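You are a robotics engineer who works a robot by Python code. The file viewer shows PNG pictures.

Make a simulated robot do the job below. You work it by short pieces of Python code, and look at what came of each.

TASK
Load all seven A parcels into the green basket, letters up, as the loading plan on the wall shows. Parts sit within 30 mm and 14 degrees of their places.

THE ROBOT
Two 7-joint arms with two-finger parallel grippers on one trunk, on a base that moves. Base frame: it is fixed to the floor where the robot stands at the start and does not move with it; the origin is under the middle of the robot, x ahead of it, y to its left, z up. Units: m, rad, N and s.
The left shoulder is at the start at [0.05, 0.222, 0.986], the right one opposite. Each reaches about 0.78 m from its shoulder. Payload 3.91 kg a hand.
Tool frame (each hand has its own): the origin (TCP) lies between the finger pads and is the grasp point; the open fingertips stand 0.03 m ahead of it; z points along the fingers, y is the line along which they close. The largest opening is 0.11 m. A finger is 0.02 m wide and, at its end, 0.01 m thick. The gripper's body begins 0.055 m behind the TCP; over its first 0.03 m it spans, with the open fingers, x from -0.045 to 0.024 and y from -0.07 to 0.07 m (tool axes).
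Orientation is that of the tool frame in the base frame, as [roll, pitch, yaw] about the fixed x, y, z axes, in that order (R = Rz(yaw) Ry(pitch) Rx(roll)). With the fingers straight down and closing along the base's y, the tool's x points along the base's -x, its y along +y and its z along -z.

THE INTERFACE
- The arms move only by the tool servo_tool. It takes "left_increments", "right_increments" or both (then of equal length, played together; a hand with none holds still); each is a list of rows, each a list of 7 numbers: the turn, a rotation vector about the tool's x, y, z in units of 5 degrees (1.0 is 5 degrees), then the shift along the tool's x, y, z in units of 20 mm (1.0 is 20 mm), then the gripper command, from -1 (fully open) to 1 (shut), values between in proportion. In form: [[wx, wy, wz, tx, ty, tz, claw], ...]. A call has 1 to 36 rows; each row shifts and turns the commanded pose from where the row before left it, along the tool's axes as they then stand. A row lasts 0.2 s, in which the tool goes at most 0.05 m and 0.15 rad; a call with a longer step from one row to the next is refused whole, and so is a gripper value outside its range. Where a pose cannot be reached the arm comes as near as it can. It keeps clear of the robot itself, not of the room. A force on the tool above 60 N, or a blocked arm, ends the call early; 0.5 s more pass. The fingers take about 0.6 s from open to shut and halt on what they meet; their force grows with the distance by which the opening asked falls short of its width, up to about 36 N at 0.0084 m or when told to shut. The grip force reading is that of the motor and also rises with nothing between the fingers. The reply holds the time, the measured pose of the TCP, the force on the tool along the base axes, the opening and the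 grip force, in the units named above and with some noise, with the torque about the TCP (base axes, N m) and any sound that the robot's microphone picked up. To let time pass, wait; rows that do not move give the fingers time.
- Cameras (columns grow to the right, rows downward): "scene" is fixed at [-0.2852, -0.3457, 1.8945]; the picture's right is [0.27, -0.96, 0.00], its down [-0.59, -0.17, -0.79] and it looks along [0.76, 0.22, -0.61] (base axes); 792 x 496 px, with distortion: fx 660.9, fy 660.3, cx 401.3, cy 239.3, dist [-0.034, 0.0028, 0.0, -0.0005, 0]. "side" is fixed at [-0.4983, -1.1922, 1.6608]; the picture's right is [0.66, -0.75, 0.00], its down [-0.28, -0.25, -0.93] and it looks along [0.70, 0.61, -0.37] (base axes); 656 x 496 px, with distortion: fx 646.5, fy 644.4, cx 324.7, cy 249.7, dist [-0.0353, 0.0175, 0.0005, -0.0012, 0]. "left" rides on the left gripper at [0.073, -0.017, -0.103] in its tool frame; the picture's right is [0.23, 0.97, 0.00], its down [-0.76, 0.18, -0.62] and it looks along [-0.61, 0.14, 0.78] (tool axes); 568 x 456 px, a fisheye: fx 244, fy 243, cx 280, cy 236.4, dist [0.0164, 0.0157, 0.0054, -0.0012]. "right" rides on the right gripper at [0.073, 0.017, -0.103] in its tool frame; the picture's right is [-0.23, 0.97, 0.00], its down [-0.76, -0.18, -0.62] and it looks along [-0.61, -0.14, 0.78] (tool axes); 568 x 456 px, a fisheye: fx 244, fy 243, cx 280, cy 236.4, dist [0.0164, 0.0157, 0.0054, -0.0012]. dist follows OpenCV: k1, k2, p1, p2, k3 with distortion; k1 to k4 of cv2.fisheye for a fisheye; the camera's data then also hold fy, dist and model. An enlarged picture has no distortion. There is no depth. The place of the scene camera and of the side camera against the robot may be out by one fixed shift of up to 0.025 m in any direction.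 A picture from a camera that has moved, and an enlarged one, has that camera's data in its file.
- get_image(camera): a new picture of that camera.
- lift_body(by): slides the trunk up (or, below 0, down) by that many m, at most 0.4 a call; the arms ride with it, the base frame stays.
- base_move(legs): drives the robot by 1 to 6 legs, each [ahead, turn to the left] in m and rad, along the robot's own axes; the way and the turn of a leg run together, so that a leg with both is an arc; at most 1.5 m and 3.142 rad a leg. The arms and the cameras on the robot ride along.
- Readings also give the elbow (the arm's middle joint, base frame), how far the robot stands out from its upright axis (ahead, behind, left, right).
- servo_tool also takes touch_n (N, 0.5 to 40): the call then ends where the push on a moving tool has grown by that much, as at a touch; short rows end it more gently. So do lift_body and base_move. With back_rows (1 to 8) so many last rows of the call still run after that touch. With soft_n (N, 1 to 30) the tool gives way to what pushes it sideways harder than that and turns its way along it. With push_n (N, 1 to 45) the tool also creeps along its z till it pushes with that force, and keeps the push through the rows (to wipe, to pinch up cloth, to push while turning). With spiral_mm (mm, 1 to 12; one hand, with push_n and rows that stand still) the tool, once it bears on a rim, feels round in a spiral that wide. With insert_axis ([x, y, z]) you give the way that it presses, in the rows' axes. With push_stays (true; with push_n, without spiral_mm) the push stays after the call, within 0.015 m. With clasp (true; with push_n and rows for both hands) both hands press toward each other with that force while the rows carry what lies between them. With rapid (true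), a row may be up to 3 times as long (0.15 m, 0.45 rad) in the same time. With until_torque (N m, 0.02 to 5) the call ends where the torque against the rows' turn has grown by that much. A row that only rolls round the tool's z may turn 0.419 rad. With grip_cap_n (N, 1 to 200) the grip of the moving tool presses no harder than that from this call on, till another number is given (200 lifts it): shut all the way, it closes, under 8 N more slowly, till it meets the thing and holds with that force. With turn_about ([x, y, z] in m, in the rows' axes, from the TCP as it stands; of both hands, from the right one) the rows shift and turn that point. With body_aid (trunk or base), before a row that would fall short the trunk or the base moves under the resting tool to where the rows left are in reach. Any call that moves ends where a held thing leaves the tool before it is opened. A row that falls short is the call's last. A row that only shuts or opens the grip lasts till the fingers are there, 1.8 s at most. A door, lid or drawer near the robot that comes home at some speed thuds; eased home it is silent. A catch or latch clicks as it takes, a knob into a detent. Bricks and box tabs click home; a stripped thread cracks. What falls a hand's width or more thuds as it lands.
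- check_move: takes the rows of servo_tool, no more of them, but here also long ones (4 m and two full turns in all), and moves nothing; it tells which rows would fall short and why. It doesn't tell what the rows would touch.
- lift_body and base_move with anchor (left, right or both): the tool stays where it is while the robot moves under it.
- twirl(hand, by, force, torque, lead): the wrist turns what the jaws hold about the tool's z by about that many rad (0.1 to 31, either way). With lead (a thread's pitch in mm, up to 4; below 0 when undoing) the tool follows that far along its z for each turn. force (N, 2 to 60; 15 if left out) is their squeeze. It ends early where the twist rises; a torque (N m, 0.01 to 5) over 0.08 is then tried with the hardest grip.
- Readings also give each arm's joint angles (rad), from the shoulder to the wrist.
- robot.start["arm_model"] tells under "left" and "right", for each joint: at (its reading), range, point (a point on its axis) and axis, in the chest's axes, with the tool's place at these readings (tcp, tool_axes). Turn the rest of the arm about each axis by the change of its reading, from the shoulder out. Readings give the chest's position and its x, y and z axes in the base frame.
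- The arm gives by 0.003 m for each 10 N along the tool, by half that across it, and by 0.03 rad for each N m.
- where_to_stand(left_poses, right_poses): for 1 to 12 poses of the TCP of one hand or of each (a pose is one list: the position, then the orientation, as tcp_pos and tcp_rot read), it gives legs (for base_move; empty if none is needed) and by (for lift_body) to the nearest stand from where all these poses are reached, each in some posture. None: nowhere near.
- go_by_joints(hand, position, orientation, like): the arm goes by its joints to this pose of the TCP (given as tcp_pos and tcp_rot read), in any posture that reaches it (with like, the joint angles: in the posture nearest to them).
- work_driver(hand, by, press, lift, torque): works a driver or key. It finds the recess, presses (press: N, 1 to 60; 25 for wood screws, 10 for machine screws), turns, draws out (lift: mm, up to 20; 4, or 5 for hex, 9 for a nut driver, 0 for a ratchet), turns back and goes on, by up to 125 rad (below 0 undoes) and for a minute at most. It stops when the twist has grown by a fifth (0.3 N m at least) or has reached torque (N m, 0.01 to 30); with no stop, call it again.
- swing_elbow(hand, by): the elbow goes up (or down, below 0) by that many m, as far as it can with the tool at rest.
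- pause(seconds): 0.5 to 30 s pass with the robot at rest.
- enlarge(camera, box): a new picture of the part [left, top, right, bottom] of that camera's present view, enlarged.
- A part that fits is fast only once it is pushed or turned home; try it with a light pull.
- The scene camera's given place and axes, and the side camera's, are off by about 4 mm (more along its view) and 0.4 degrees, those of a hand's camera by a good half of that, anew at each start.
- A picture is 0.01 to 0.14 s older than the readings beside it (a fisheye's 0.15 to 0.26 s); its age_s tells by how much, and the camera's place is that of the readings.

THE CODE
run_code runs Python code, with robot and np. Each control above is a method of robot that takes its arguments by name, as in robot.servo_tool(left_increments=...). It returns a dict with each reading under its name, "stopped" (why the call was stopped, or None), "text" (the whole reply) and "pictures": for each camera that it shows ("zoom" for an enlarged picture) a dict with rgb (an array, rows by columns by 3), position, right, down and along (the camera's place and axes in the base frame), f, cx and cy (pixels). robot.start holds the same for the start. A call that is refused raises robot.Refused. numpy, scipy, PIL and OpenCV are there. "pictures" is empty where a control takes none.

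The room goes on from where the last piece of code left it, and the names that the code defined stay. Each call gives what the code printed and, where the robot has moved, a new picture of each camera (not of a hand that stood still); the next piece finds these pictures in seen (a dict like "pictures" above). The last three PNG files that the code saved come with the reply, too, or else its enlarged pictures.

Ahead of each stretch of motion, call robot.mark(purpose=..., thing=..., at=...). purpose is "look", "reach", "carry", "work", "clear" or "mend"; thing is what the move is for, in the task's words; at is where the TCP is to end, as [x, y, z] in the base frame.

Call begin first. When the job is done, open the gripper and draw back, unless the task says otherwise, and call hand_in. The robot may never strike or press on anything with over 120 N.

Request:
begin()

```text
The code runs in /workdir/runs/start0.
time: 0.0
left_tcp_pos: [0.5246, 0.1905, 1.0391]
left_tcp_rot: [3.141, 0.001, -3.139]
left_force: [-0.2, 0.3, 0.6]
left_torque: [0.01, -0.03, -0.02]
left_finger_gap: 0.1099
left_gripper_force: 0.1
left_joint angles: [1.997, 0.422, -1.47, 0.986, 1.761, -2.011, 0.627]
left_elbow: [0.3059, 0.3277, 1.1036]
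right_tcp_pos: [0.4424, -0.1455, 1.0633]
right_tcp_rot: [-3.141, 0.0, 3.14]
right_force: [-0.6, 0.8, -0.1]
right_torque: [-0.01, -0.02, 0.0]
right_finger_gap: 0.11
right_gripper_force: 0.0
right_joint angles: [2.093, 0.503, -1.452, 1.36, -1.166, 2.011, -2.164]
right_elbow: [0.2837, -0.3472, 1.1237]
trunk travel left (down, up): [-0.228, 0.255]
robot x, y, heading: [0.0028, -0.0036, -0.001]
stands out: [0.573, 0.293, 0.391, 0.414]
chest position: [-0.0001, 0.0003, 0.9855]
chest axes: [[1.0, 0.0, 0.0], [0.0, 1.0, 0.0], [0.0, 0.0, 1.0]]
at 0 s; pictures: scene, right, left, side
```

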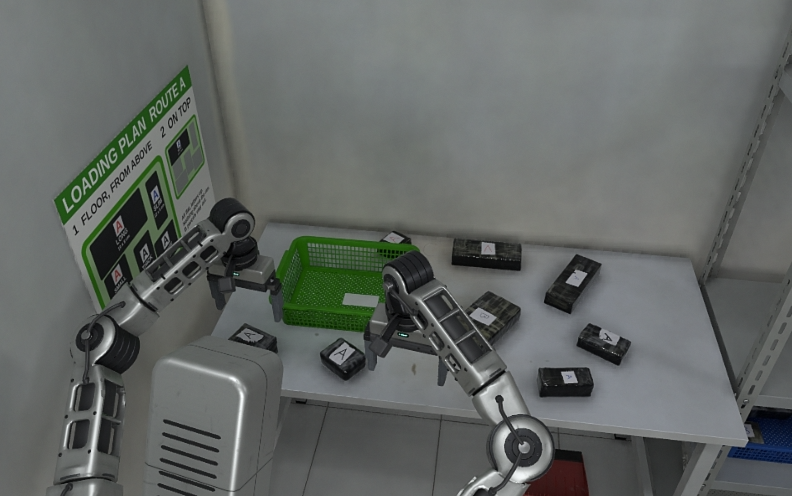

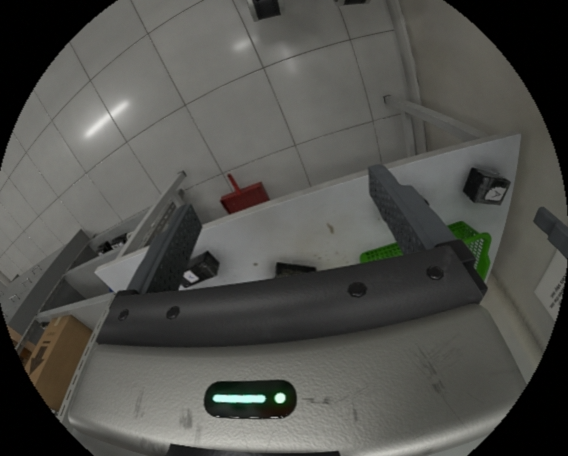

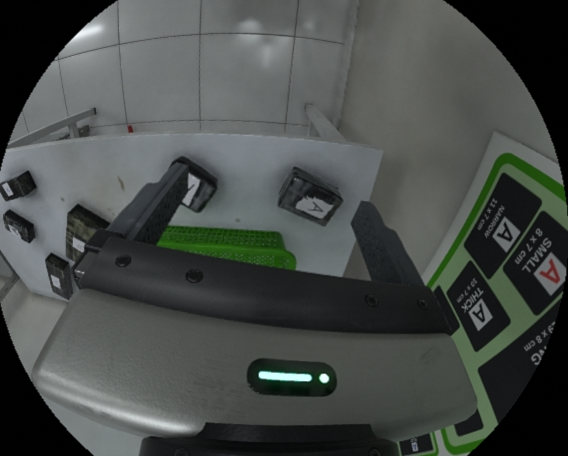

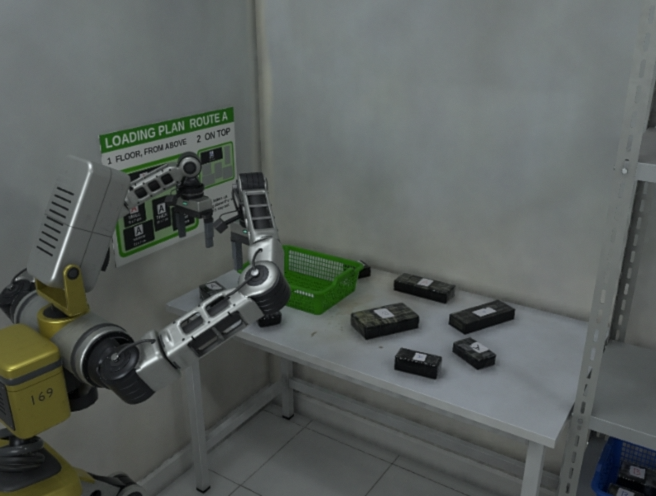

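```python
from PIL import Image
import cv2
print(robot.start.keys())
for k,v in robot.start['pictures'].items():
    print(k,{a:(b if a!='rgb' else b.shape) for a,b in v.items()})
print(robot.start['arm_model'])
def zoom(cam,box,name):
    r=robot.enlarge(camera=cam,box=box)
    p=r['pictures']['zoom']
    Image.fromarray(p['rgb']).save(name)
    return p
z1=zoom('scene',[40,55,240,315],'z1.png')
z2=zoom('side',[90,95,260,275],'z2.png')
z3=zoom('left',[390,120,568,456],'z3.png')
print({a:(b if a!='rgb' else b.shape) for a,b in z1.items()})
```

```text
dict_keys(['stopped', 'text', 'time', 'left_tcp_pos', 'left_tcp_rot', 'left_force', 'left_torque', 'left_finger_gap', 'left_gripper_force', 'left_joint angles', 'left_elbow', 'right_tcp_pos', 'right_tcp_rot', 'right_force', 'right_torque', 'right_finger_gap', 'right_gripper_force', 'right_joint angles', 'right_elbow', 'trunk travel left (down, up)', 'robot x, y, heading', 'stands out', 'chest position', 'chest axes', 'pictures', 'arm_model'])
scene {'position': array([-0.2852, -0.3457,  1.8945]), 'right': array([ 0.2742, -0.9617,  0.    ]), 'down': array([-0.59  , -0.1682, -0.7897]), 'along': array([ 0.7594,  0.2165, -0.6135]), 'f': 660.9, 'cx': 401.3, 'cy': 239.3, 'fy': 660.3, 'dist': array([-0.034 ,  0.0028,  0.    , -0.0005,  0.    ]), 'model': 'radial', 'age_s': 0.068, 'rgb': (496, 792, 3)}
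right {'position': array([ 0.3686, -0.1288,  1.1647]), 'right': array([2.277e-01, 9.738e-01, 7.000e-04]), 'down': array([ 0.7614, -0.1785,  0.6232]), 'along': array([ 0.607 , -0.1413, -0.782 ]), 'f': 244.0, 'cx': 280.0, 'cy': 236.4, 'fy': 243.0, 'dist': array([ 0.0164,  0.0157,  0.0054, -0.0012]), 'model': 'fisheye', 'age_s': 0.249, 'rgb': (456, 568, 3)}
left {'position': array([0.4522, 0.1739, 1.1418]), 'right': array([-2.289e-01,  9.734e-01, -4.000e-04]), 'down': array([0.7616, 0.1793, 0.6227]), 'along': array([ 0.6062,  0.1423, -0.7824]), 'f': 244.0, 'cx': 280.0, 'cy': 236.4, 'fy': 243.0, 'dist': array([ 0.0164,  0.0157,  0.0054, -0.0012]), 'model': 'fisheye', 'age_s': 0.18, 'rgb': (456, 568, 3)}
side {'position': array([-0.4983, -1.1922,  1.6608]), 'right': array([ 0.6615, -0.75  ,  0.    ]), 'down': array([-0.2788, -0.2459, -0.9283]), 'along': array([ 0.6962,  0.6141, -0.3718]), 'f': 646.5, 'cx': 324.7, 'cy': 249.7, 'fy': 644.4, 'dist': array([-0.0353,  0.0175,  0.0005, -0.0012,  0.    ]), 'model': 'radial', 'age_s': 0.077, 'rgb': (496, 656, 3)}
{'left': {'at': [1.99648, 0.42307, -1.46992, 0.98594, 1.76034, -2.0101, 0.62622], 'range': [[-1.15192, 2.96706], [-0.40143, 2.56563], [-2.56563, 2.56563], [0.03491, 2.51327], [-2.86234, 2.86234], [-2.00713, 2.00713], [-3.00197, 3.00197]], 'point': [[0.05, 0.1578, 0.0], [0.05, 0.2222, 0.0], [0.1241, 0.2589, 0.0336], [0.3038, 0.3263, 0.1173], [0.3816, 0.2943, 0.1599], [0.5253, 0.1906, 0.2431], [0.5253, 0.1906, 0.1881]], 'axis': [[0.0, -1.0, 0.0], [-0.413, 0.0, 0.9107], [-0.8305, -0.4105, -0.3766], [0.4485, -0.0919, -0.889], [-0.734, 0.5297, -0.4251], [-0.5854, -0.8108, 0.0004], [0.0004, 0.0002, 1.0]], 'slides': [False, False, False, False, False, False, False], 'tcp': [0.5253, 0.1905, 0.0531], 'tool_axes': [[-1.0, -0.001, 0.0004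], [-0.001, 1.0, -0.0002], [-0.0004, -0.0002, -1.0]]}, 'right': {'at': [2.09335, 0.50248, -1.45176, 1.35926, -1.16605, 2.00992, -2.16368], 'range': [[-1.15192, 2.96706], [-0.40143, 2.56563], [-2.56563, 2.56563], [0.03491, 2.51327], [-2.86234, 2.86234], [-2.00713, 2.00713], [-3.00197, 3.00197]], 'point': [[0.05, -0.1578, 0.0], [0.05, -0.2222, 0.0], [0.1178, -0.2652, 0.039], [0.2831, -0.3482, 0.137], [0.3432, -0.2921, 0.1833], [0.4424, -0.1453, 0.2667], [0.4424, -0.1453, 0.2117]], 'axis': [[0.0, -1.0, 0.0], [0.4991, 0.0, -0.8666], [0.7595, -0.4816, 0.4374], [-0.5451, -0.104, 0.8319], [0.5067, 0.7497, 0.4257], [-0.8287, 0.5598, 0.0005], [0.0, 0.0008, -1.0]], 'slides': [False, False, False, False, False, False, False], 'tcp': [0.4424, -0.1452, 0.0767], 'tool_axes': [[-1.0, 0.0012, 0.0], [0.0012, 1.0, 0.0008], [0.0, 0.0008, -1.0]]}}
{'position': array([-0.2852, -0.3457,  1.8945]), 'right': array([ 0.2742, -0.9617,  0.    ]), 'down': array([-0.59  , -0.1682, -0.7897]), 'along': array([ 0.7594,  0.2165, -0.6135]), 'f': 1250.5, 'cx': 788.6, 'cy': 353.3, 'age_s': 0.068, 'rgb': (498, 792, 3)}
at 0 s; pictures: z1.png, z2.png, z3.png
```

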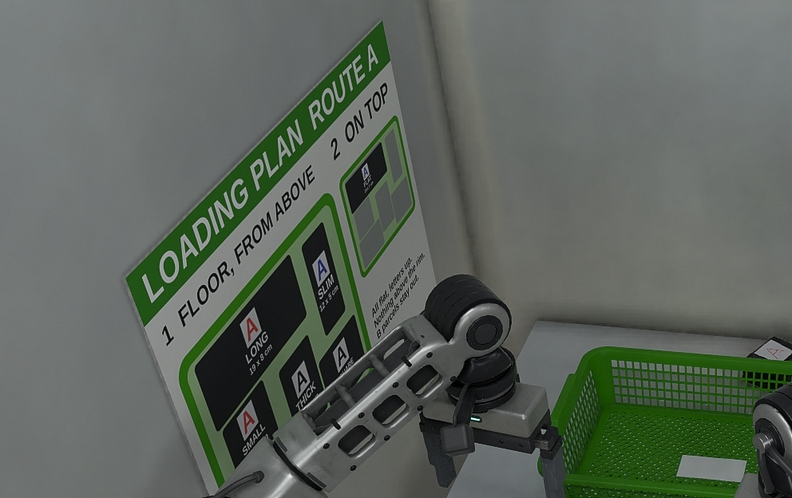

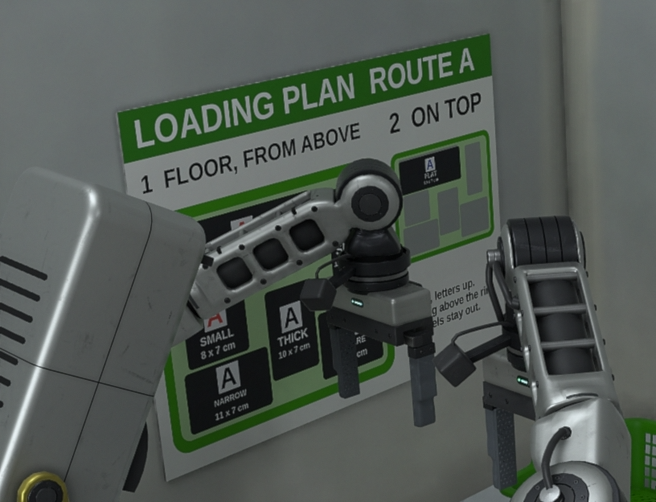

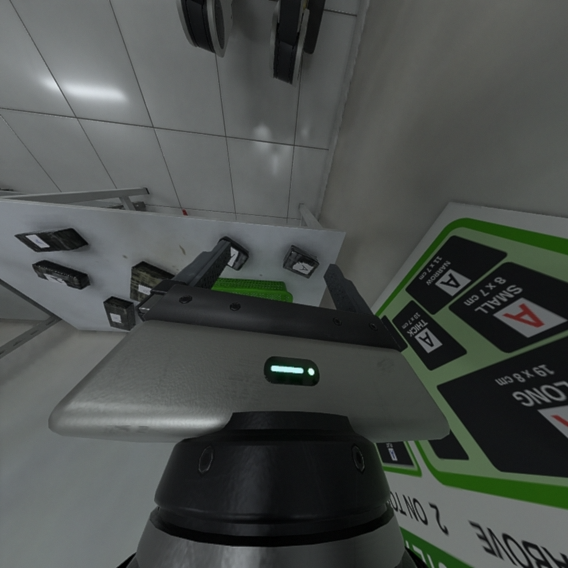

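```python
Z={}
Z['plan2']=zoom('scene',[150,105,230,205],'z1.png')
Z['plan1']=zoom('scene',[70,150,200,310],'z2.png')
Z['plan3']=zoom('side',[105,195,205,265],'z3.png')
```

```text
at 0 s; pictures: z1.png, z2.png, z3.png
```

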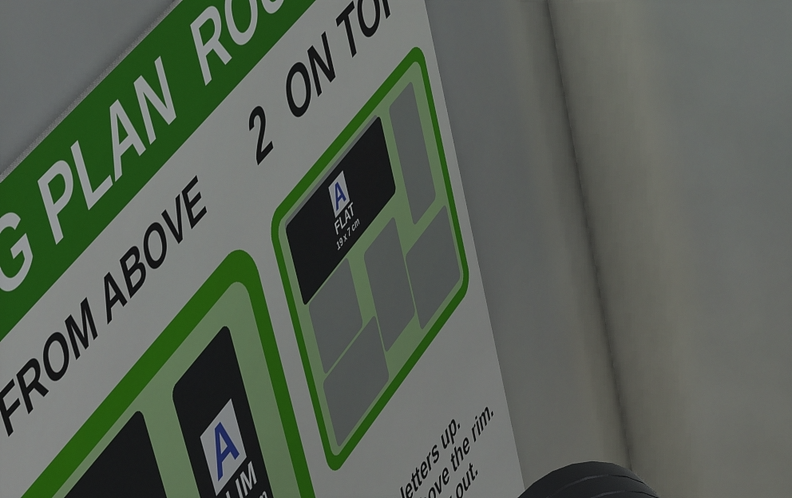

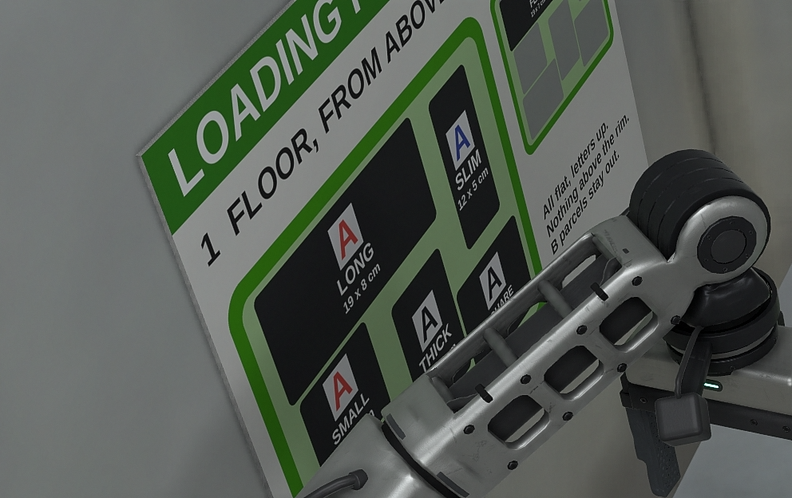

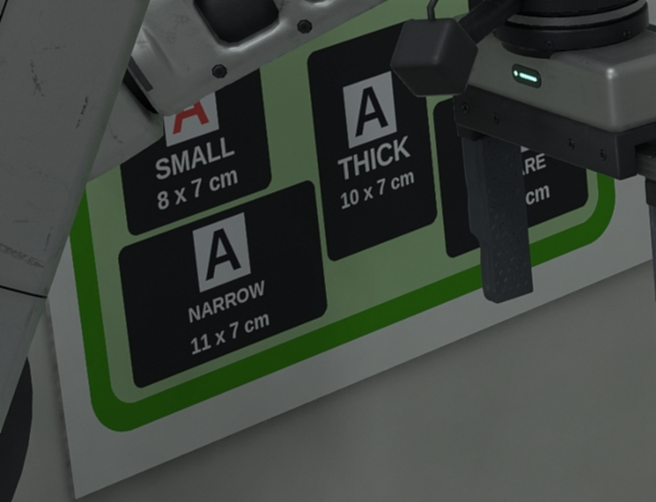

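```python
Z['s1']=zoom('scene',[215,215,435,390],'z1.png')
Z['s2']=zoom('scene',[435,225,625,335],'z2.png')
Z['s3']=zoom('scene',[510,310,650,405],'z3.png')
```

```text
at 0 s; pictures: z1.png, z2.png, z3.png
```

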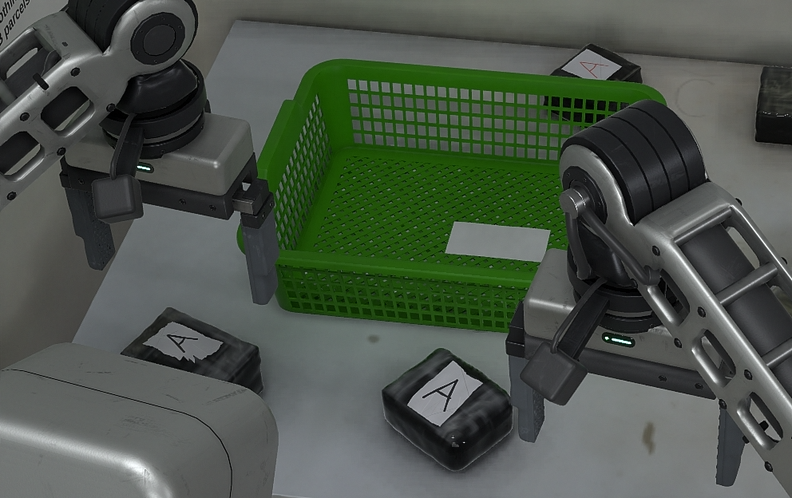

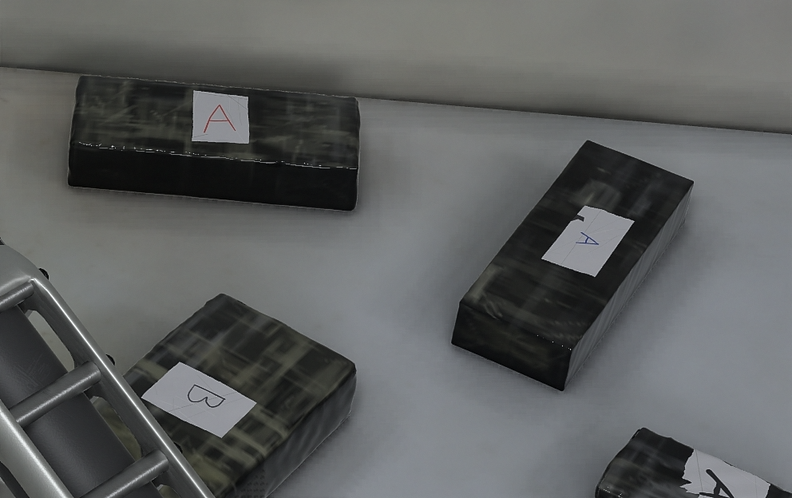

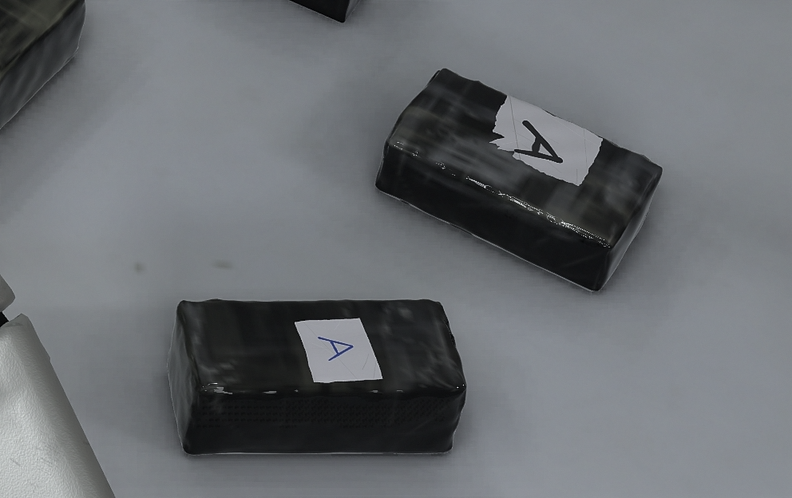

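```python
Z['d1']=zoom('side',[270,235,380,325],'z1.png')
Z['d2']=zoom('side',[340,265,460,350],'z2.png')
Z['d3']=zoom('side',[390,290,520,385],'z3.png')
```

```text
at 0 s; pictures: z1.png, z2.png, z3.png
```

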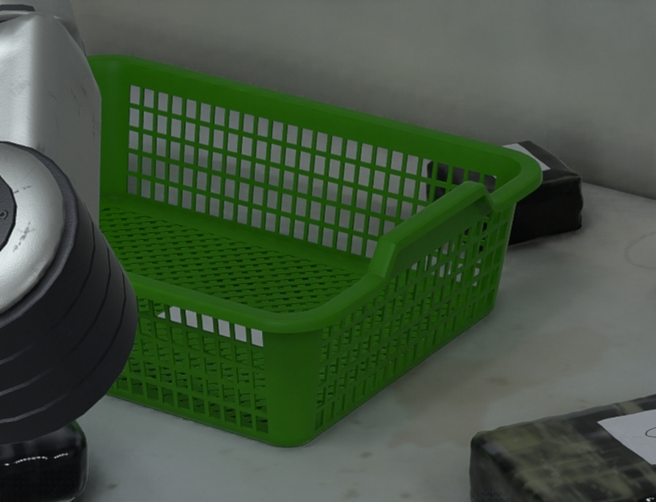

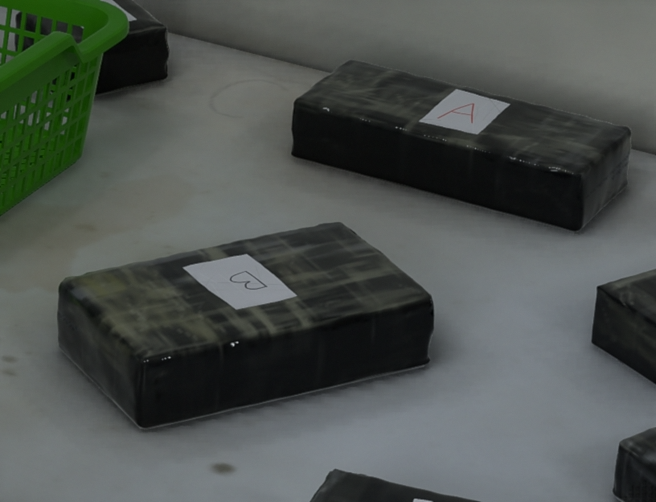

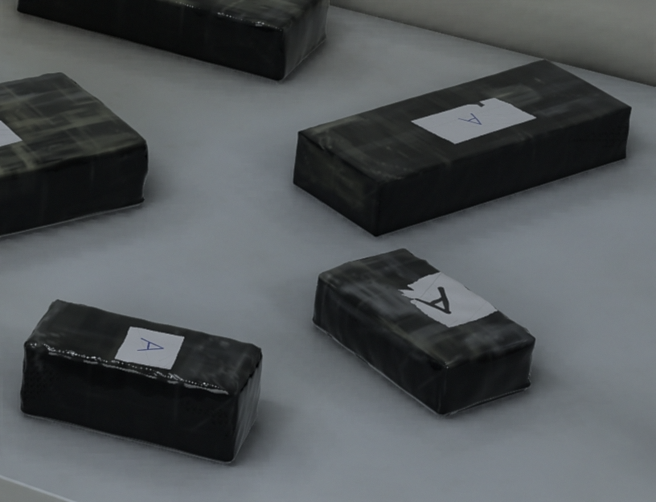

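```python
Z['d4']=zoom('side',[160,260,300,345],'z1.png')
Z['s4']=zoom('scene',[360,220,430,265],'z2.png')
Z['s5']=zoom('scene',[220,305,380,395],'z3.png')
```

```text
at 0 s; pictures: z1.png, z2.png, z3.png
```

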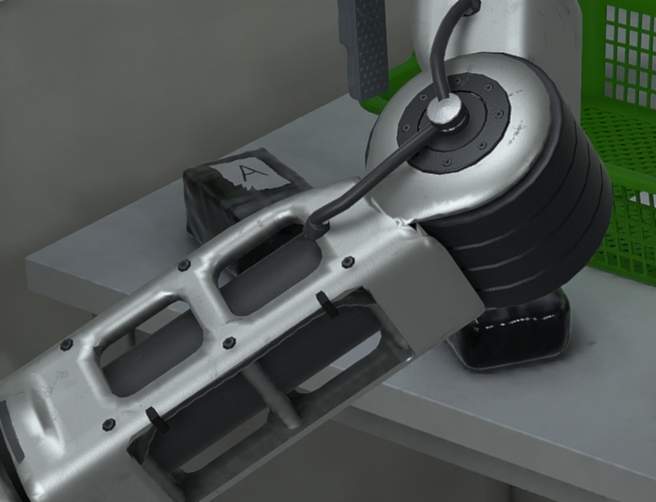

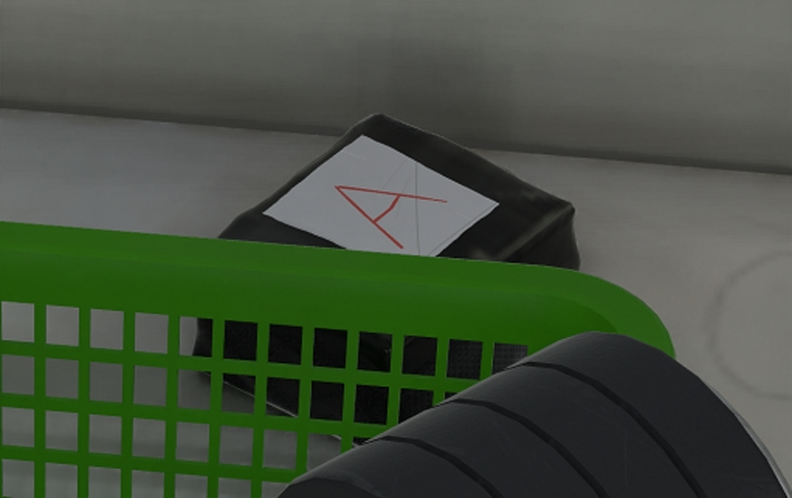

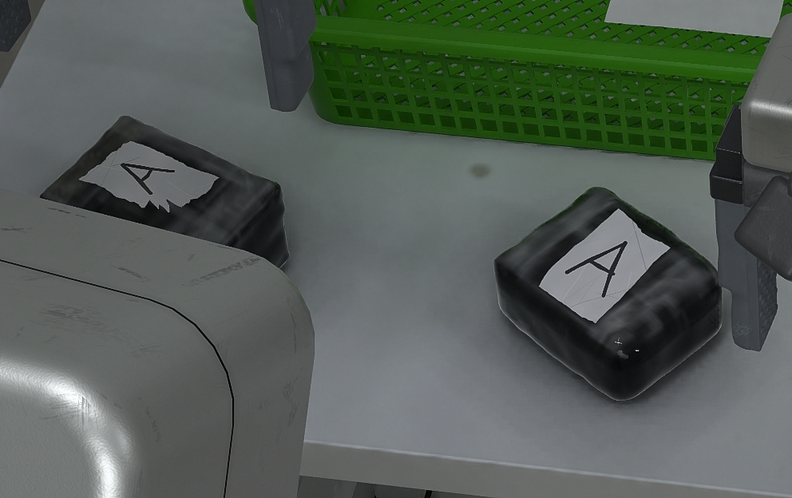

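```python
np.set_printoptions(precision=4,suppress=True)
def ray(p,u,v):
    fx=p['f'];fy=p.get('fy',fx)
    K=np.array([[fx,0,p['cx']],[0,fy,p['cy']],[0,0,1.]])
    pt=np.array([[[u,v]]],float)
    m=p.get('model')
    if m=='fisheye':
        xd=(u-p['cx'])/fx;yd=(v-p['cy'])/fy
        td=np.hypot(xd,yd);k=p['dist'];t=td
        for i in range(30):
            f=t*(1+k[0]*t**2+k[1]*t**4+k[2]*t**6+k[3]*t**8)-td
            t-=f/(1+3*k[0]*t**2+5*k[1]*t**4+7*k[2]*t**6+9*k[3]*t**8)
        s=np.sin(t)/max(td,1e-9)
        d=np.array([xd*s,yd*s,np.cos(t)])
    elif m=='radial':
        x=cv2.undistortPoints(pt,K,np.array(p['dist']))[0,0];d=np.array([x[0],x[1],1])
    else:
        d=np.array([(u-p['cx'])/fx,(v-p['cy'])/fy,1])
    w=d[0]*np.array(p['right'])+d[1]*np.array(p['down'])+d[2]*np.array(p['along'])
    return np.array(p['position'],float),w/np.linalg.norm(w)
def proj(p,X):
    X=np.atleast_2d(np.array(X,float))-np.array(p['position'])
    c=np.stack([X@np.array(p['right']),X@np.array(p['down']),X@np.array(p['along'])],-1)
    fx=p['f'];fy=p.get('fy',fx);m=p.get('model')
    if m=='fisheye':
        r=np.hypot(c[...,0],c[...,1]);t=np.arctan2(r,c[...,2]);k=p['dist']
        td=t*(1+k[0]*t**2+k[1]*t**4+k[2]*t**6+k[3]*t**8)
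        x=c[...,0]/np.maximum(r,1e-9)*td;y=c[...,1]/np.maximum(r,1e-9)*td
    else:
        x=c[...,0]/c[...,2];y=c[...,1]/c[...,2]
        if m=='radial':
            k1,k2,p1,p2,k3=p['dist'];r2=x*x+y*y;g=1+k1*r2+k2*r2**2+k3*r2**3
            x,y=x*g+2*p1*x*y+p2*(r2+2*x*x),y*g+p1*(r2+2*y*y)+2*p2*x*y
    return np.stack([x*fx+p['cx'],y*fy+p['cy']],-1)
def tri(*obs):
    A=np.zeros((3,3));b=np.zeros(3);rs=[]
    for p,u,v in obs:
        o,d=ray(p,u,v);M=np.eye(3)-np.outer(d,d);A+=M;b+=M@o;rs.append((o,M))
    X=np.linalg.solve(A,b)
    return X,[round(float(np.linalg.norm(M@(X-o))),4) for o,M in rs]
def onz(p,u,v,z):
    o,d=ray(p,u,v);return o+d*(z-o[2])/d[2]
S0=robot.start['pictures']
print('FLAT')
for a,b in [((588,141),(547,60)),((693,181),(631,107)),((572,349),(381,182)),((460,303),(299,131)),((452,343),(294,182)),((564,390),(376,236))]:
    print(tri((Z['s2'],*a),(Z['d3'],*b)))
print('LONG')
for a,b in [((80,76),(351,60)),((357,98),(629,128)),((359,168),(585,175)),((71,143),(294,101)),((69,185),(292,155)),((354,210),(582,230)),((193,91),(457,89)),((248,96),(510,103)),((249,143),(478,134)),((192,140),(419,121))]:
    print(tri((Z['s2'],*a),(Z['d2'],*b)))
print('SLIM')
for a,b in [((181,301),(57,300)),((440,302),(261,347)),((465,388),(236,393)),((200,392),(25,343)),((187,453),(22,412)),((451,452),(233,462))]:
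    print(tri((Z['s3'],*a),(Z['d3'],*b)))
print('NARROW')
for a,b in [((443,69),(404,248)),((662,167),(535,338)),((611,247),(447,366)),((388,141),(319,277)),((376,186),(314,321)),((598,291),(443,414))]:
    print(tri((Z['s3'],*a),(Z['d3'],*b)))
print('table corner',tri((S0['scene'],748,441),(S0['side'],555,441)))
```

```text
FLAT
(array([ 1.1613, -0.4241,  0.7888]), [0.0078, 0.0078])
(array([ 1.1374, -0.4905,  0.7892]), [0.0073, 0.0073])
(array([ 0.9579, -0.4285,  0.7908]), [0.0069, 0.0069])
(array([ 0.9814, -0.3613,  0.7901]), [0.0073, 0.0073])
(array([ 0.9815, -0.3608,  0.7569]), [0.0071, 0.0071])
(array([ 0.9577, -0.4288,  0.7572]), [0.0064, 0.0064])
LONG
(array([ 1.1339, -0.0961,  0.7921]), [0.0076, 0.0076])
(array([ 1.1572, -0.2752,  0.7941]), [0.0071, 0.0071])
(array([ 1.0906, -0.2863,  0.7912]), [0.0077, 0.0077])
(array([ 1.0624, -0.1056,  0.7926]), [0.0071, 0.0071])
(array([ 1.0623, -0.1059,  0.7577]), [0.0071, 0.0071])
(array([ 1.0902, -0.2871,  0.7569]), [0.0079, 0.0079])
(array([ 1.135 , -0.1713,  0.7949]), [0.0077, 0.0077])
(array([ 1.1376, -0.2068,  0.796 ]), [0.0072, 0.0072])
(array([ 1.0903, -0.2154,  0.7953]), [0.0071, 0.0071])
(array([ 1.0831, -0.1798,  0.7953]), [0.0069, 0.0069])
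SLIM
(array([ 0.725 , -0.3728,  0.7975]), [0.006, 0.006])
(array([ 0.7539, -0.4773,  0.7979]), [0.0061, 0.0061])
(array([ 0.711 , -0.4899,  0.7965]), [0.006, 0.006])
(array([ 0.678 , -0.3859,  0.7982]), [0.0062, 0.0062])
(array([ 0.6793, -0.3855,  0.7573]), [0.0057, 0.0057])
(array([ 0.7104, -0.4912,  0.7574]), [0.0063, 0.0063])
NARROW
(array([ 0.9067, -0.4723,  0.7871]), [0.0069, 0.0069])
(array([ 0.8714, -0.5685,  0.7861]), [0.0063, 0.0063])
(array([ 0.8172, -0.5479,  0.786 ]), [0.0064, 0.0064])
(array([ 0.856 , -0.4511,  0.7841]), [0.0059, 0.0059])
(array([ 0.8546, -0.4507,  0.757 ]), [0.0065, 0.0065])
(array([ 0.8176, -0.5481,  0.7576]), [0.0066, 0.0066])
table corner (array([ 0.6849, -0.8117,  0.7508]), [0.0056, 0.0056])
at 0 s; pictures: none, as the robot has not moved
```

```python
Z['l1']=zoom('left',[270,150,360,235],'z1.png')
Z['l2']=zoom('left',[150,140,240,225],'z2.png')
Z['l3']=zoom('left',[150,130,390,290],'z3.png')
for k in ['l1','l2','l3']: print({a:(b if a!='rgb' else b.shape) for a,b in Z[k].items()})
```

```text
{'position': array([0.4522, 0.1739, 1.1418]), 'right': array([-0.2289,  0.9734, -0.0004]), 'down': array([0.7616, 0.1793, 0.6227]), 'along': array([ 0.6062,  0.1423, -0.7824]), 'f': 1432.4, 'cx': 60.7, 'cy': 562.7, 'age_s': 0.18, 'rgb': (568, 568, 3)}
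{'position': array([0.4522, 0.1739, 1.1418]), 'right': array([-0.2289,  0.9734, -0.0004]), 'down': array([0.7616, 0.1793, 0.6227]), 'along': array([ 0.6062,  0.1423, -0.7824]), 'f': 1251.9, 'cx': 774.9, 'cy': 602.1, 'age_s': 0.18, 'rgb': (568, 568, 3)}
{'position': array([0.4522, 0.1739, 1.1418]), 'right': array([-0.2289,  0.9734, -0.0004]), 'down': array([0.7616, 0.1793, 0.6227]), 'along': array([ 0.6062,  0.1423, -0.7824]), 'f': 497.1, 'cx': 311.6, 'cy': 350.7, 'age_s': 0.18, 'rgb': (568, 568, 3)}
at 0 s; pictures: z1.png, z2.png, z3.png
```

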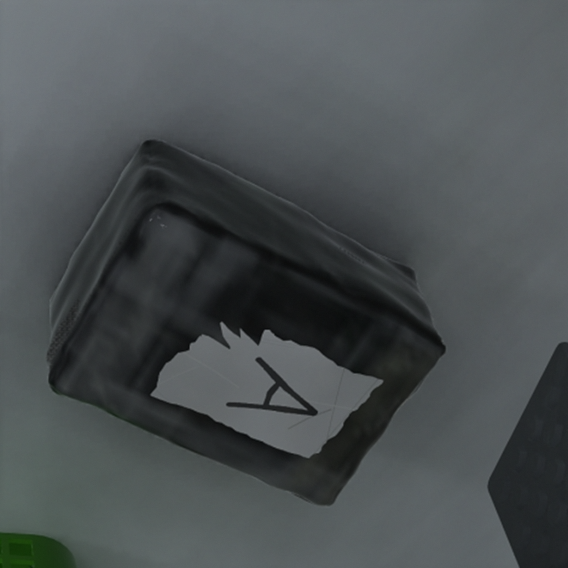

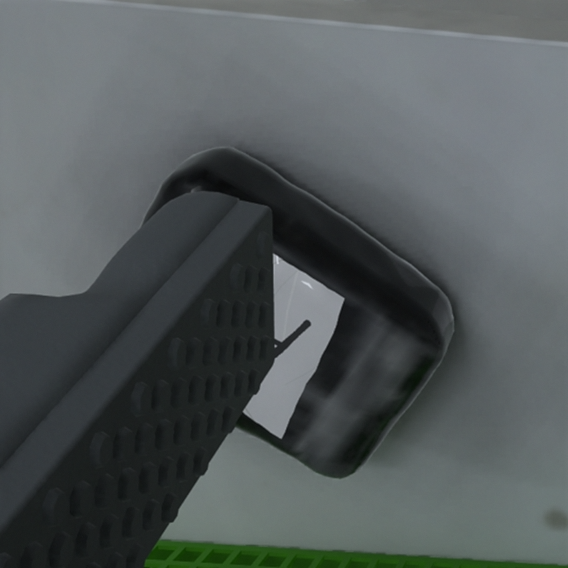

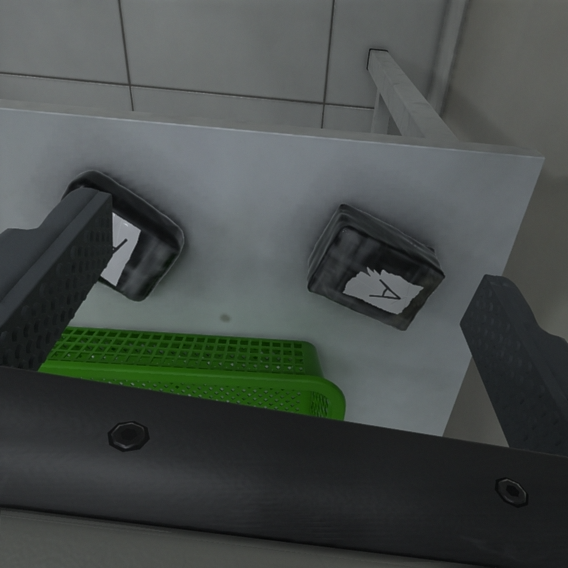

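```python
Z['r1']=zoom('right',[165,235,235,300],'z1.png')
Z['r2']=zoom('right',[455,150,525,215],'z2.png')
Z['r3']=zoom('right',[265,200,375,290],'z3.png')
for k in ['r1','r2','r3']: print({a:(b if a!='rgb' else b.shape) for a,b in Z[k].items()})
```

```text
{'position': array([ 0.3686, -0.1288,  1.1647]), 'right': array([0.2277, 0.9738, 0.0007]), 'down': array([ 0.7614, -0.1785,  0.6232]), 'along': array([ 0.607 , -0.1413, -0.782 ]), 'f': 1709.3, 'cx': 886.9, 'cy': 42.6, 'age_s': 0.249, 'rgb': (568, 568, 3)}
{'position': array([ 0.3686, -0.1288,  1.1647]), 'right': array([0.2277, 0.9738, 0.0007]), 'down': array([ 0.7614, -0.1785,  0.6232]), 'along': array([ 0.607 , -0.1413, -0.782 ]), 'f': 819.7, 'cx': -704.1, 'cy': 552.1, 'age_s': 0.249, 'rgb': (568, 568, 3)}
{'position': array([ 0.3686, -0.1288,  1.1647]), 'right': array([0.2277, 0.9738, 0.0007]), 'down': array([ 0.7614, -0.1785,  0.6232]), 'along': array([ 0.607 , -0.1413, -0.782 ]), 'f': 1187.1, 'cx': 74.3, 'cy': 237.9, 'age_s': 0.249, 'rgb': (568, 568, 3)}
at 0 s; pictures: z1.png, z2.png, z3.png
```

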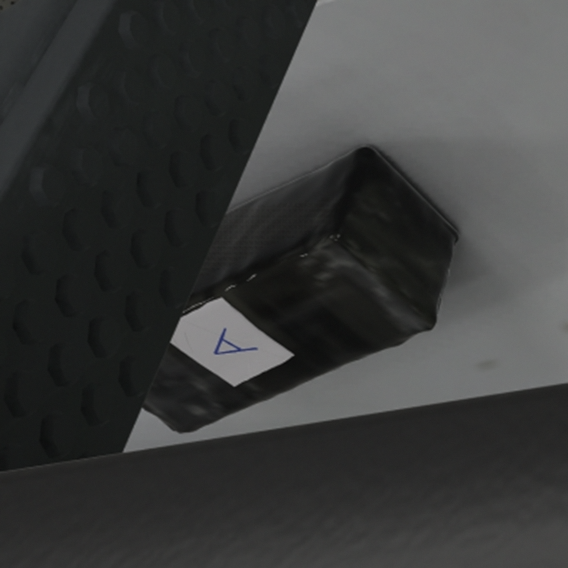

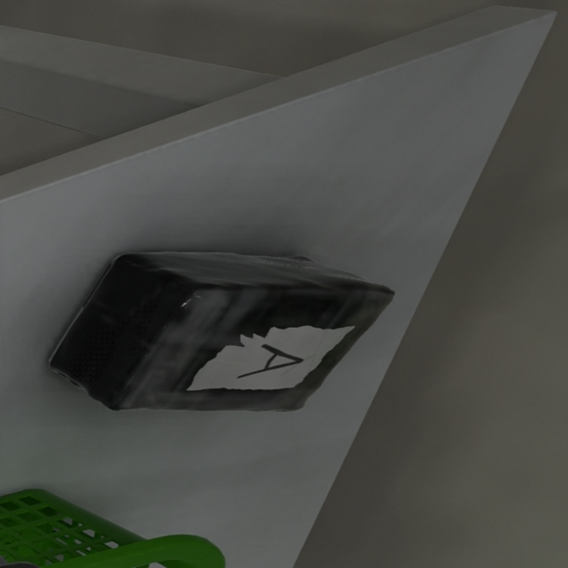

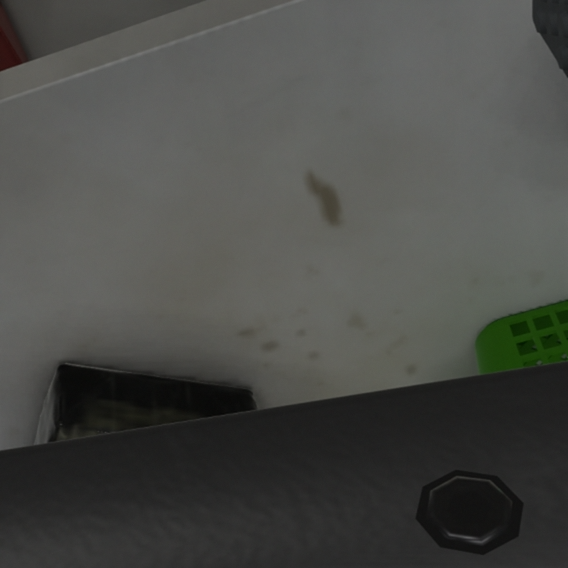

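```python
Z['s6']=zoom('scene',[195,280,305,350],'z1.png')
Z['s7']=zoom('scene',[315,320,455,395],'z2.png')
Z['d5']=zoom('side',[160,215,260,310],'z3.png')
```

```text
at 0 s; pictures: z1.png, z2.png, z3.png
```

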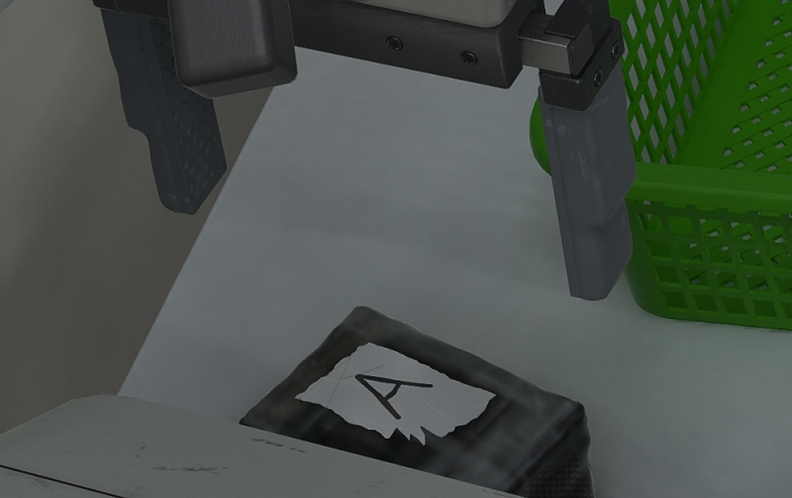

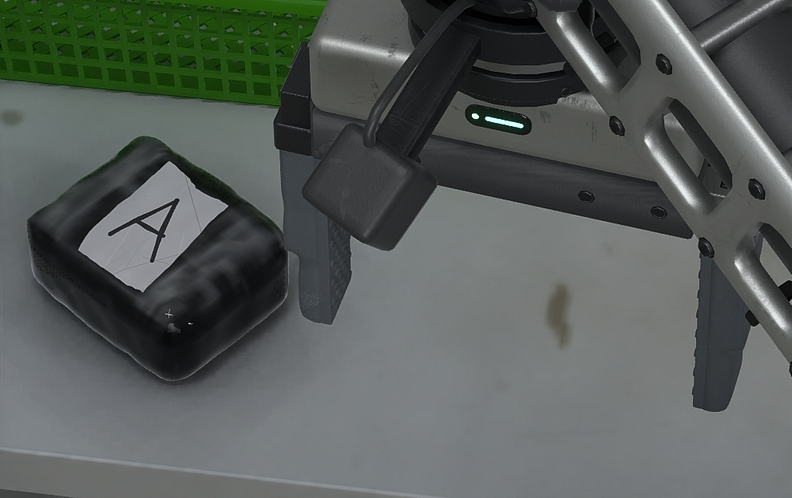

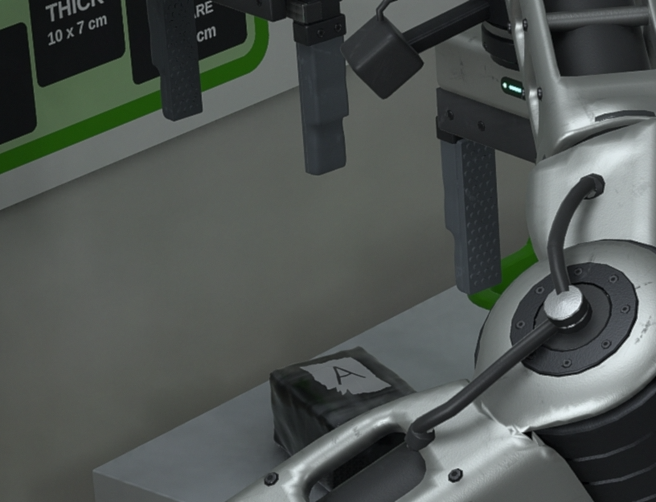

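```python
from scipy.optimize import least_squares
from scipy.spatial.transform import Rotation as Rot
def camof(k):
    return {'s':'scene','d':'side','l':'left','r':'right'}[k[0]]
PTS=[
[('l1',315,412),('r2',302,360),('s6',357,377),('d5',334,367)],
[('l1',228,404),('r2',239,377),('s6',431,386),('d5',365,377)],
[('l1',259,360),('r2',264,346),('s6',398,417),('d5',339,384)],
[('l1',383,381),('r2',355,326),('s6',295,397),('d5',301,366)],
[('l1',150,395),('r2',187,390),('s6',495,395),('d5',390,386)],
[('l3',544,156),('r2',556,13),('d5',93,471)],
[('r1',294,354),('s3',294,321),('d3',129,327)],
[('r1',235,386),('s3',360,318),('d3',184,336)],
[('r1',222,297),('s3',314,382),('d3',115,358)],
[('r1',215,354),('s3',353,346),('d3',163,348)],
[('r3',311,178),('s7',562,343)],
[('r3',334,220),('s7',561,288)],
[('l3',225,318),('s5',480,171)],
[('l2',345,299),('s7',78,249)],
[('l2',282,438),('s7',169,162)],
[('l2',308,323),('s7',110,237)],
[('s2',193,91),('d2',457,89)],[('s2',248,96),('d2',510,103)],[('s2',249,143),('d2',478,134)],[('s2',192,140),('d2',419,121)],
[('s2',588,141),('d3',547,60)],[('s2',693,181),('d3',631,107)],[('s2',452,343),('d3',294,182)],[('s2',564,390),('d3',376,236)],
[('s0',748,441),('d0',555,441)],
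[('s2',180,362),('d2',183,267)],[('s2',257,403),('d2',246,254)],
]
PTS=PTS[:-2]
Z['s0']=S0['scene'];Z['d0']=S0['side']
TABLE_IDX=[5,10,11,12,22,23,24]
CAMS=['scene','side','left','right']
def corr(p,c,cam):
    q=dict(p)
    B=np.array([p['right'],p['down'],p['along']]).T
    U,_,Vt=np.linalg.svd(B);B=U@Vt
    if cam in('scene','side'):
        q['position']=np.array(p['position'])+c[:3]
    else:
        q['position']=np.array(p['position'])+B@c[:3]
    B2=B@Rot.from_rotvec(c[3:]).as_matrix()
    q['right'],q['down'],q['along']=B2.T
    return q
def run_ba(PTS,KNOWN=[],extra=None):
    X0=np.array([tri(*[(Z[k],u,v) for k,u,v in P])[0] for P in PTS])
    def unpack(x):
        C={c:x[6*i:6*i+6].copy() for i,c in enumerate(CAMS)}
        return C,x[24:27],x[27],x[28:].reshape(-1,3)
    def res(x):
        C,sh,zt,X=unpack(x);r=[]
        for c in CAMS:
            if c in('scene','side'):
                r+=list((C[c][:3]-sh)/0.004)+list(C[c][3:]/np.radians(0.35))
            else:
                r+=list(C[c][:3]/0.002)+list(C[c][3:]/np.radians(0.25))
        r+=list(sh/0.014)
        cache={}
        def cp(k):
            if k not in cache: cache[k]=corr(Z[k],C[camof(k)],camof(k))
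            return cache[k]
        for P,Xi in zip(PTS,X):
            for k,u,v in P:
                r+=list((proj(cp(k),Xi)[0]-[u,v])/(1.0 if k[1:]=='0' else 2.0))
        for Xk,k,u,v,s in KNOWN:
            r+=list((proj(cp(k),Xk)[0]-[u,v])/s)
        for i in TABLE_IDX: r.append((X[i,2]-zt)/0.001)
        if extra: r+=extra(C,zt,X)
        return np.array(r)
    x0=np.concatenate([np.zeros(27),[0.755],X0.ravel()])
    s=least_squares(res,x0,x_scale=0.01,loss='soft_l1',f_scale=2)
    cov=np.linalg.pinv(s.jac.T@s.jac);sd=np.sqrt(np.diag(cov))
    C,sh,zt,X=unpack(s.x)
    print('cost',s.cost,'n',len(s.fun),'zt',zt,sd[27],'shift',sh)
    for c in CAMS: print(c,C[c][:3],np.degrees(C[c][3:]))
    return C,zt,X,s,sd
KNOWN=[((0.5146,0.2455,1.0091),'s6',193,215,6),((0.5146,0.1355,1.0091),'s6',571,297,6),((0.4324,-0.0905,1.0333),'s7',331,325,6),((0.4324,-0.2005,1.0333),'s7',694,408,6),
((0.5346,0.2455,1.0091),'d5',202,112,6),((0.4524,-0.0905,1.0333),'d5',501,283,6)]
C,zt,X,s,sd=run_ba(PTS)
for Xk,k,u,v,_ in KNOWN: print(k,(u,v),proj(corr(Z[k],C[camof(k)],camof(k)),Xk))
C,zt,X,s,sd=run_ba(PTS,KNOWN)
for Xk,k,u,v,_ in KNOWN: print(k,(u,v),proj(corr(Z[k],C[camof(k)],camof(k)),Xk))
print(np.hstack([X,sd[28:].reshape(-1,3)]))
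print(np.round(s.fun,1))
```

```text
cost 5.633913469526224 n 164 zt 0.7512087541199701 0.003990059999535855 shift [0.0087 0.0035 0.0023]
scene [0.0081 0.0039 0.002 ] [ 0.1439  0.01   -0.1437]
side [0.0101 0.0034 0.0027] [-0.267  -0.1693  0.1044]
left [ 0.0008  0.     -0.0006] [0.0138 0.0746 0.1154]
right [-0.0007  0.0001  0.0007] [-0.0744 -0.2484  0.0636]
s6 (193, 215) [[189.935  215.3762]]
s6 (571, 297) [[561.0119 294.9632]]
s7 (331, 325) [[328.8738 322.6898]]
s7 (694, 408) [[684.4786 402.3396]]
d5 (202, 112) [[203.2106 112.7594]]
d5 (501, 283) [[503.9072 282.7953]]
cost 7.0714588462547985 n 176 zt 0.7519615980578305 0.002811170374903083 shift [0.0109 0.0065 0.0018]
scene [0.01   0.0077 0.0018] [ 0.0831  0.0731 -0.1815]
side [0.0127 0.0057 0.0021] [-0.2772 -0.2035  0.0982]
left [ 0.0012  0.0001 -0.0006] [0.0118 0.1116 0.1117]
right [0.    0.    0.001] [-0.0819 -0.1833  0.0343]
s6 (193, 215) [[193.1899 216.5825]]
s6 (571, 297) [[565.2814 296.6572]]
s7 (331, 325) [[334.312  325.5124]]
s7 (694, 408) [[690.7937 405.6097]]
d5 (202, 112) [[203.9359 113.2282]]
d5 (501, 283) [[504.9846 283.86  ]]
[[ 0.6452  0.2941  0.8038  0.0023  0.0023  0.0027]
 [ 0.6486  0.2698  0.8034  0.0022  0.0021  0.0026]
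 [ 0.6332  0.2738  0.8033  0.0022  0.0021  0.0026]
 [ 0.6313  0.3087  0.8043  0.0022  0.0024  0.0027]
 [ 0.6501  0.2478  0.8041  0.0022  0.002   0.0026]
 [ 0.528   0.3775  0.752   0.0019  0.0031  0.0028]
 [ 0.735  -0.4116  0.7978  0.0027  0.0021  0.0024]
 [ 0.7454 -0.4377  0.7975  0.0027  0.0022  0.0024]
 [ 0.7061 -0.4225  0.7968  0.0026  0.0021  0.0024]
 [ 0.7288 -0.4362  0.7979  0.0027  0.0021  0.0024]
 [ 0.6802 -0.0993  0.7519  0.0027  0.0014  0.003 ]
 [ 0.7065 -0.0917  0.752   0.0028  0.0014  0.003 ]
 [ 0.7337  0.1566  0.7519  0.0029  0.002   0.0029]
 [ 0.6393  0.0874  0.7917  0.0022  0.0014  0.0027]
 [ 0.6929  0.0687  0.7921  0.0025  0.0014  0.0028]
 [ 0.6488  0.0771  0.7926  0.0023  0.0014  0.0027]
 [ 1.1494 -0.1618  0.7895  0.006   0.0027  0.004 ]
 [ 1.1518 -0.1975  0.7907  0.0059  0.0027  0.0039]
 [ 1.1043 -0.2062  0.7902  0.0055  0.0025  0.0038]
 [ 1.097  -0.1705  0.7901  0.0055  0.0025  0.0038]
 [ 1.1756 -0.4156  0.7842  0.0062  0.0029  0.0039]
 [ 1.1514 -0.4823  0.7849  0.006   0.003   0.0038]
 [ 0.9953 -0.3524  0.752   0.0044  0.0024  0.0029]
 [ 0.9719 -0.4207  0.7522  0.0044  0.0025  0.0029]
 [ 0.6946 -0.8052  0.7517  0.004   0.0038  0.0029]]
[-0.2  0.3 -0.   0.2  0.2 -0.5  0.4 -0.2  0.1 -0.8 -0.6  0.3  0.6  0.
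 -0.3  0.   0.4  0.4  0.   0.   0.5 -0.3 -0.7  0.1  0.8  0.5  0.1  0.1
 -0.  -0.1  0.2  0.   0.  -0.3 -0.1 -0.1  0.1 -0.   0.  -0.1  0.  -0.3
  0.1  0.   0.   0.1 -0.  -0.1  0.1  0.3 -0.1  0.   0.1  0.   0.4  0.3
  0.  -0.9  0.3  0.1 -0.1  0.1  0.   0.1 -0.   0.2 -0.1  0.5  0.2 -0.3
 -0.3  0.2 -0.4  0.1  0.1 -0.   0.6  0.2 -0.4 -0.1  0.1 -0.2 -0.1  0.
  0.3 -0.  -0.   0.1 -0.1 -0.1  0.1 -0.1 -0.2 -0.1 -0.1  0.2 -0.1  0.
 -0.6  0.2 -0.5  0.4  0.5  0.2  0.6 -0.4 -0.1 -0.2 -0.1 -0.2  0.2 -0.2
  0.3 -0.   0.1 -0.1  0.1  0.2 -0.4  0.3 -0.5  0.2 -0.3 -0.2  0.2 -0.
  0.   0.  -0.   0.  -0.  -0.   0.  -0.   0.1  0.1 -0.1  0.2 -0.3 -0.2
  0.2 -0.   0.1  0.  -0.  -0.  -0.2 -0.1  0.3 -0.4  0.2  0.4  0.1  0.4
  0.2 -0.2 -0.7  0.   0.3 -1.  -0.1  0.6  0.1 -0.5 -0.4  0.3  0.2  0.7
  0.1  0.  -0.   0.1 -0.1  0.1  0.2 -0.2]
at 0 s; pictures: none, as the robot has not moved
```

```python
def cz(k): return corr(Z[k],C[camof(k)],camof(k))
def warp(p,O,U,V,w,h):
    jj,ii=np.meshgrid(np.arange(w),np.arange(h))
    P=np.array(O)+jj[...,None]*np.array(U)+ii[...,None]*np.array(V)
    uv=proj(p,P.reshape(-1,3)).reshape(h,w,2).astype(np.float32)
    return cv2.remap(p['rgb'],uv[...,0],uv[...,1],cv2.INTER_CUBIC)
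Z['sp0']=z1;Z['dp0']=z2;Z['lp0']=z3;Z['sp1']=Z['plan1'];Z['sp2']=Z['plan2'];Z['dp3']=Z['plan3']
TL=tri((cz('sp0'),125,278),(cz('dp0'),118,112));TR=tri((cz('sp0'),383,21),(cz('dp0'),490,34))
print(TL,TR)
TL=TL[0];TR=TR[0]
u=(TR-TL);u[2]=0;W=np.linalg.norm(u);u/=W;print(W,u)
sc=W/1000
ims=[warp(cz(k),TL,u*sc,[0,0,-sc],1000,800) for k in ['sp0','dp0','lp0']]
for i,im in enumerate(ims): Image.fromarray(im).save(f'z{i+1}.png')
```

```text
(array([0.4205, 0.449 , 1.2907]), [0.0005, 0.0005]) (array([0.9722, 0.5251, 1.2886]), [0.0002, 0.0002])
0.5568654806529661 [0.9906 0.1366 0.    ]
at 0 s; pictures: z1.png, z2.png, z3.png
```

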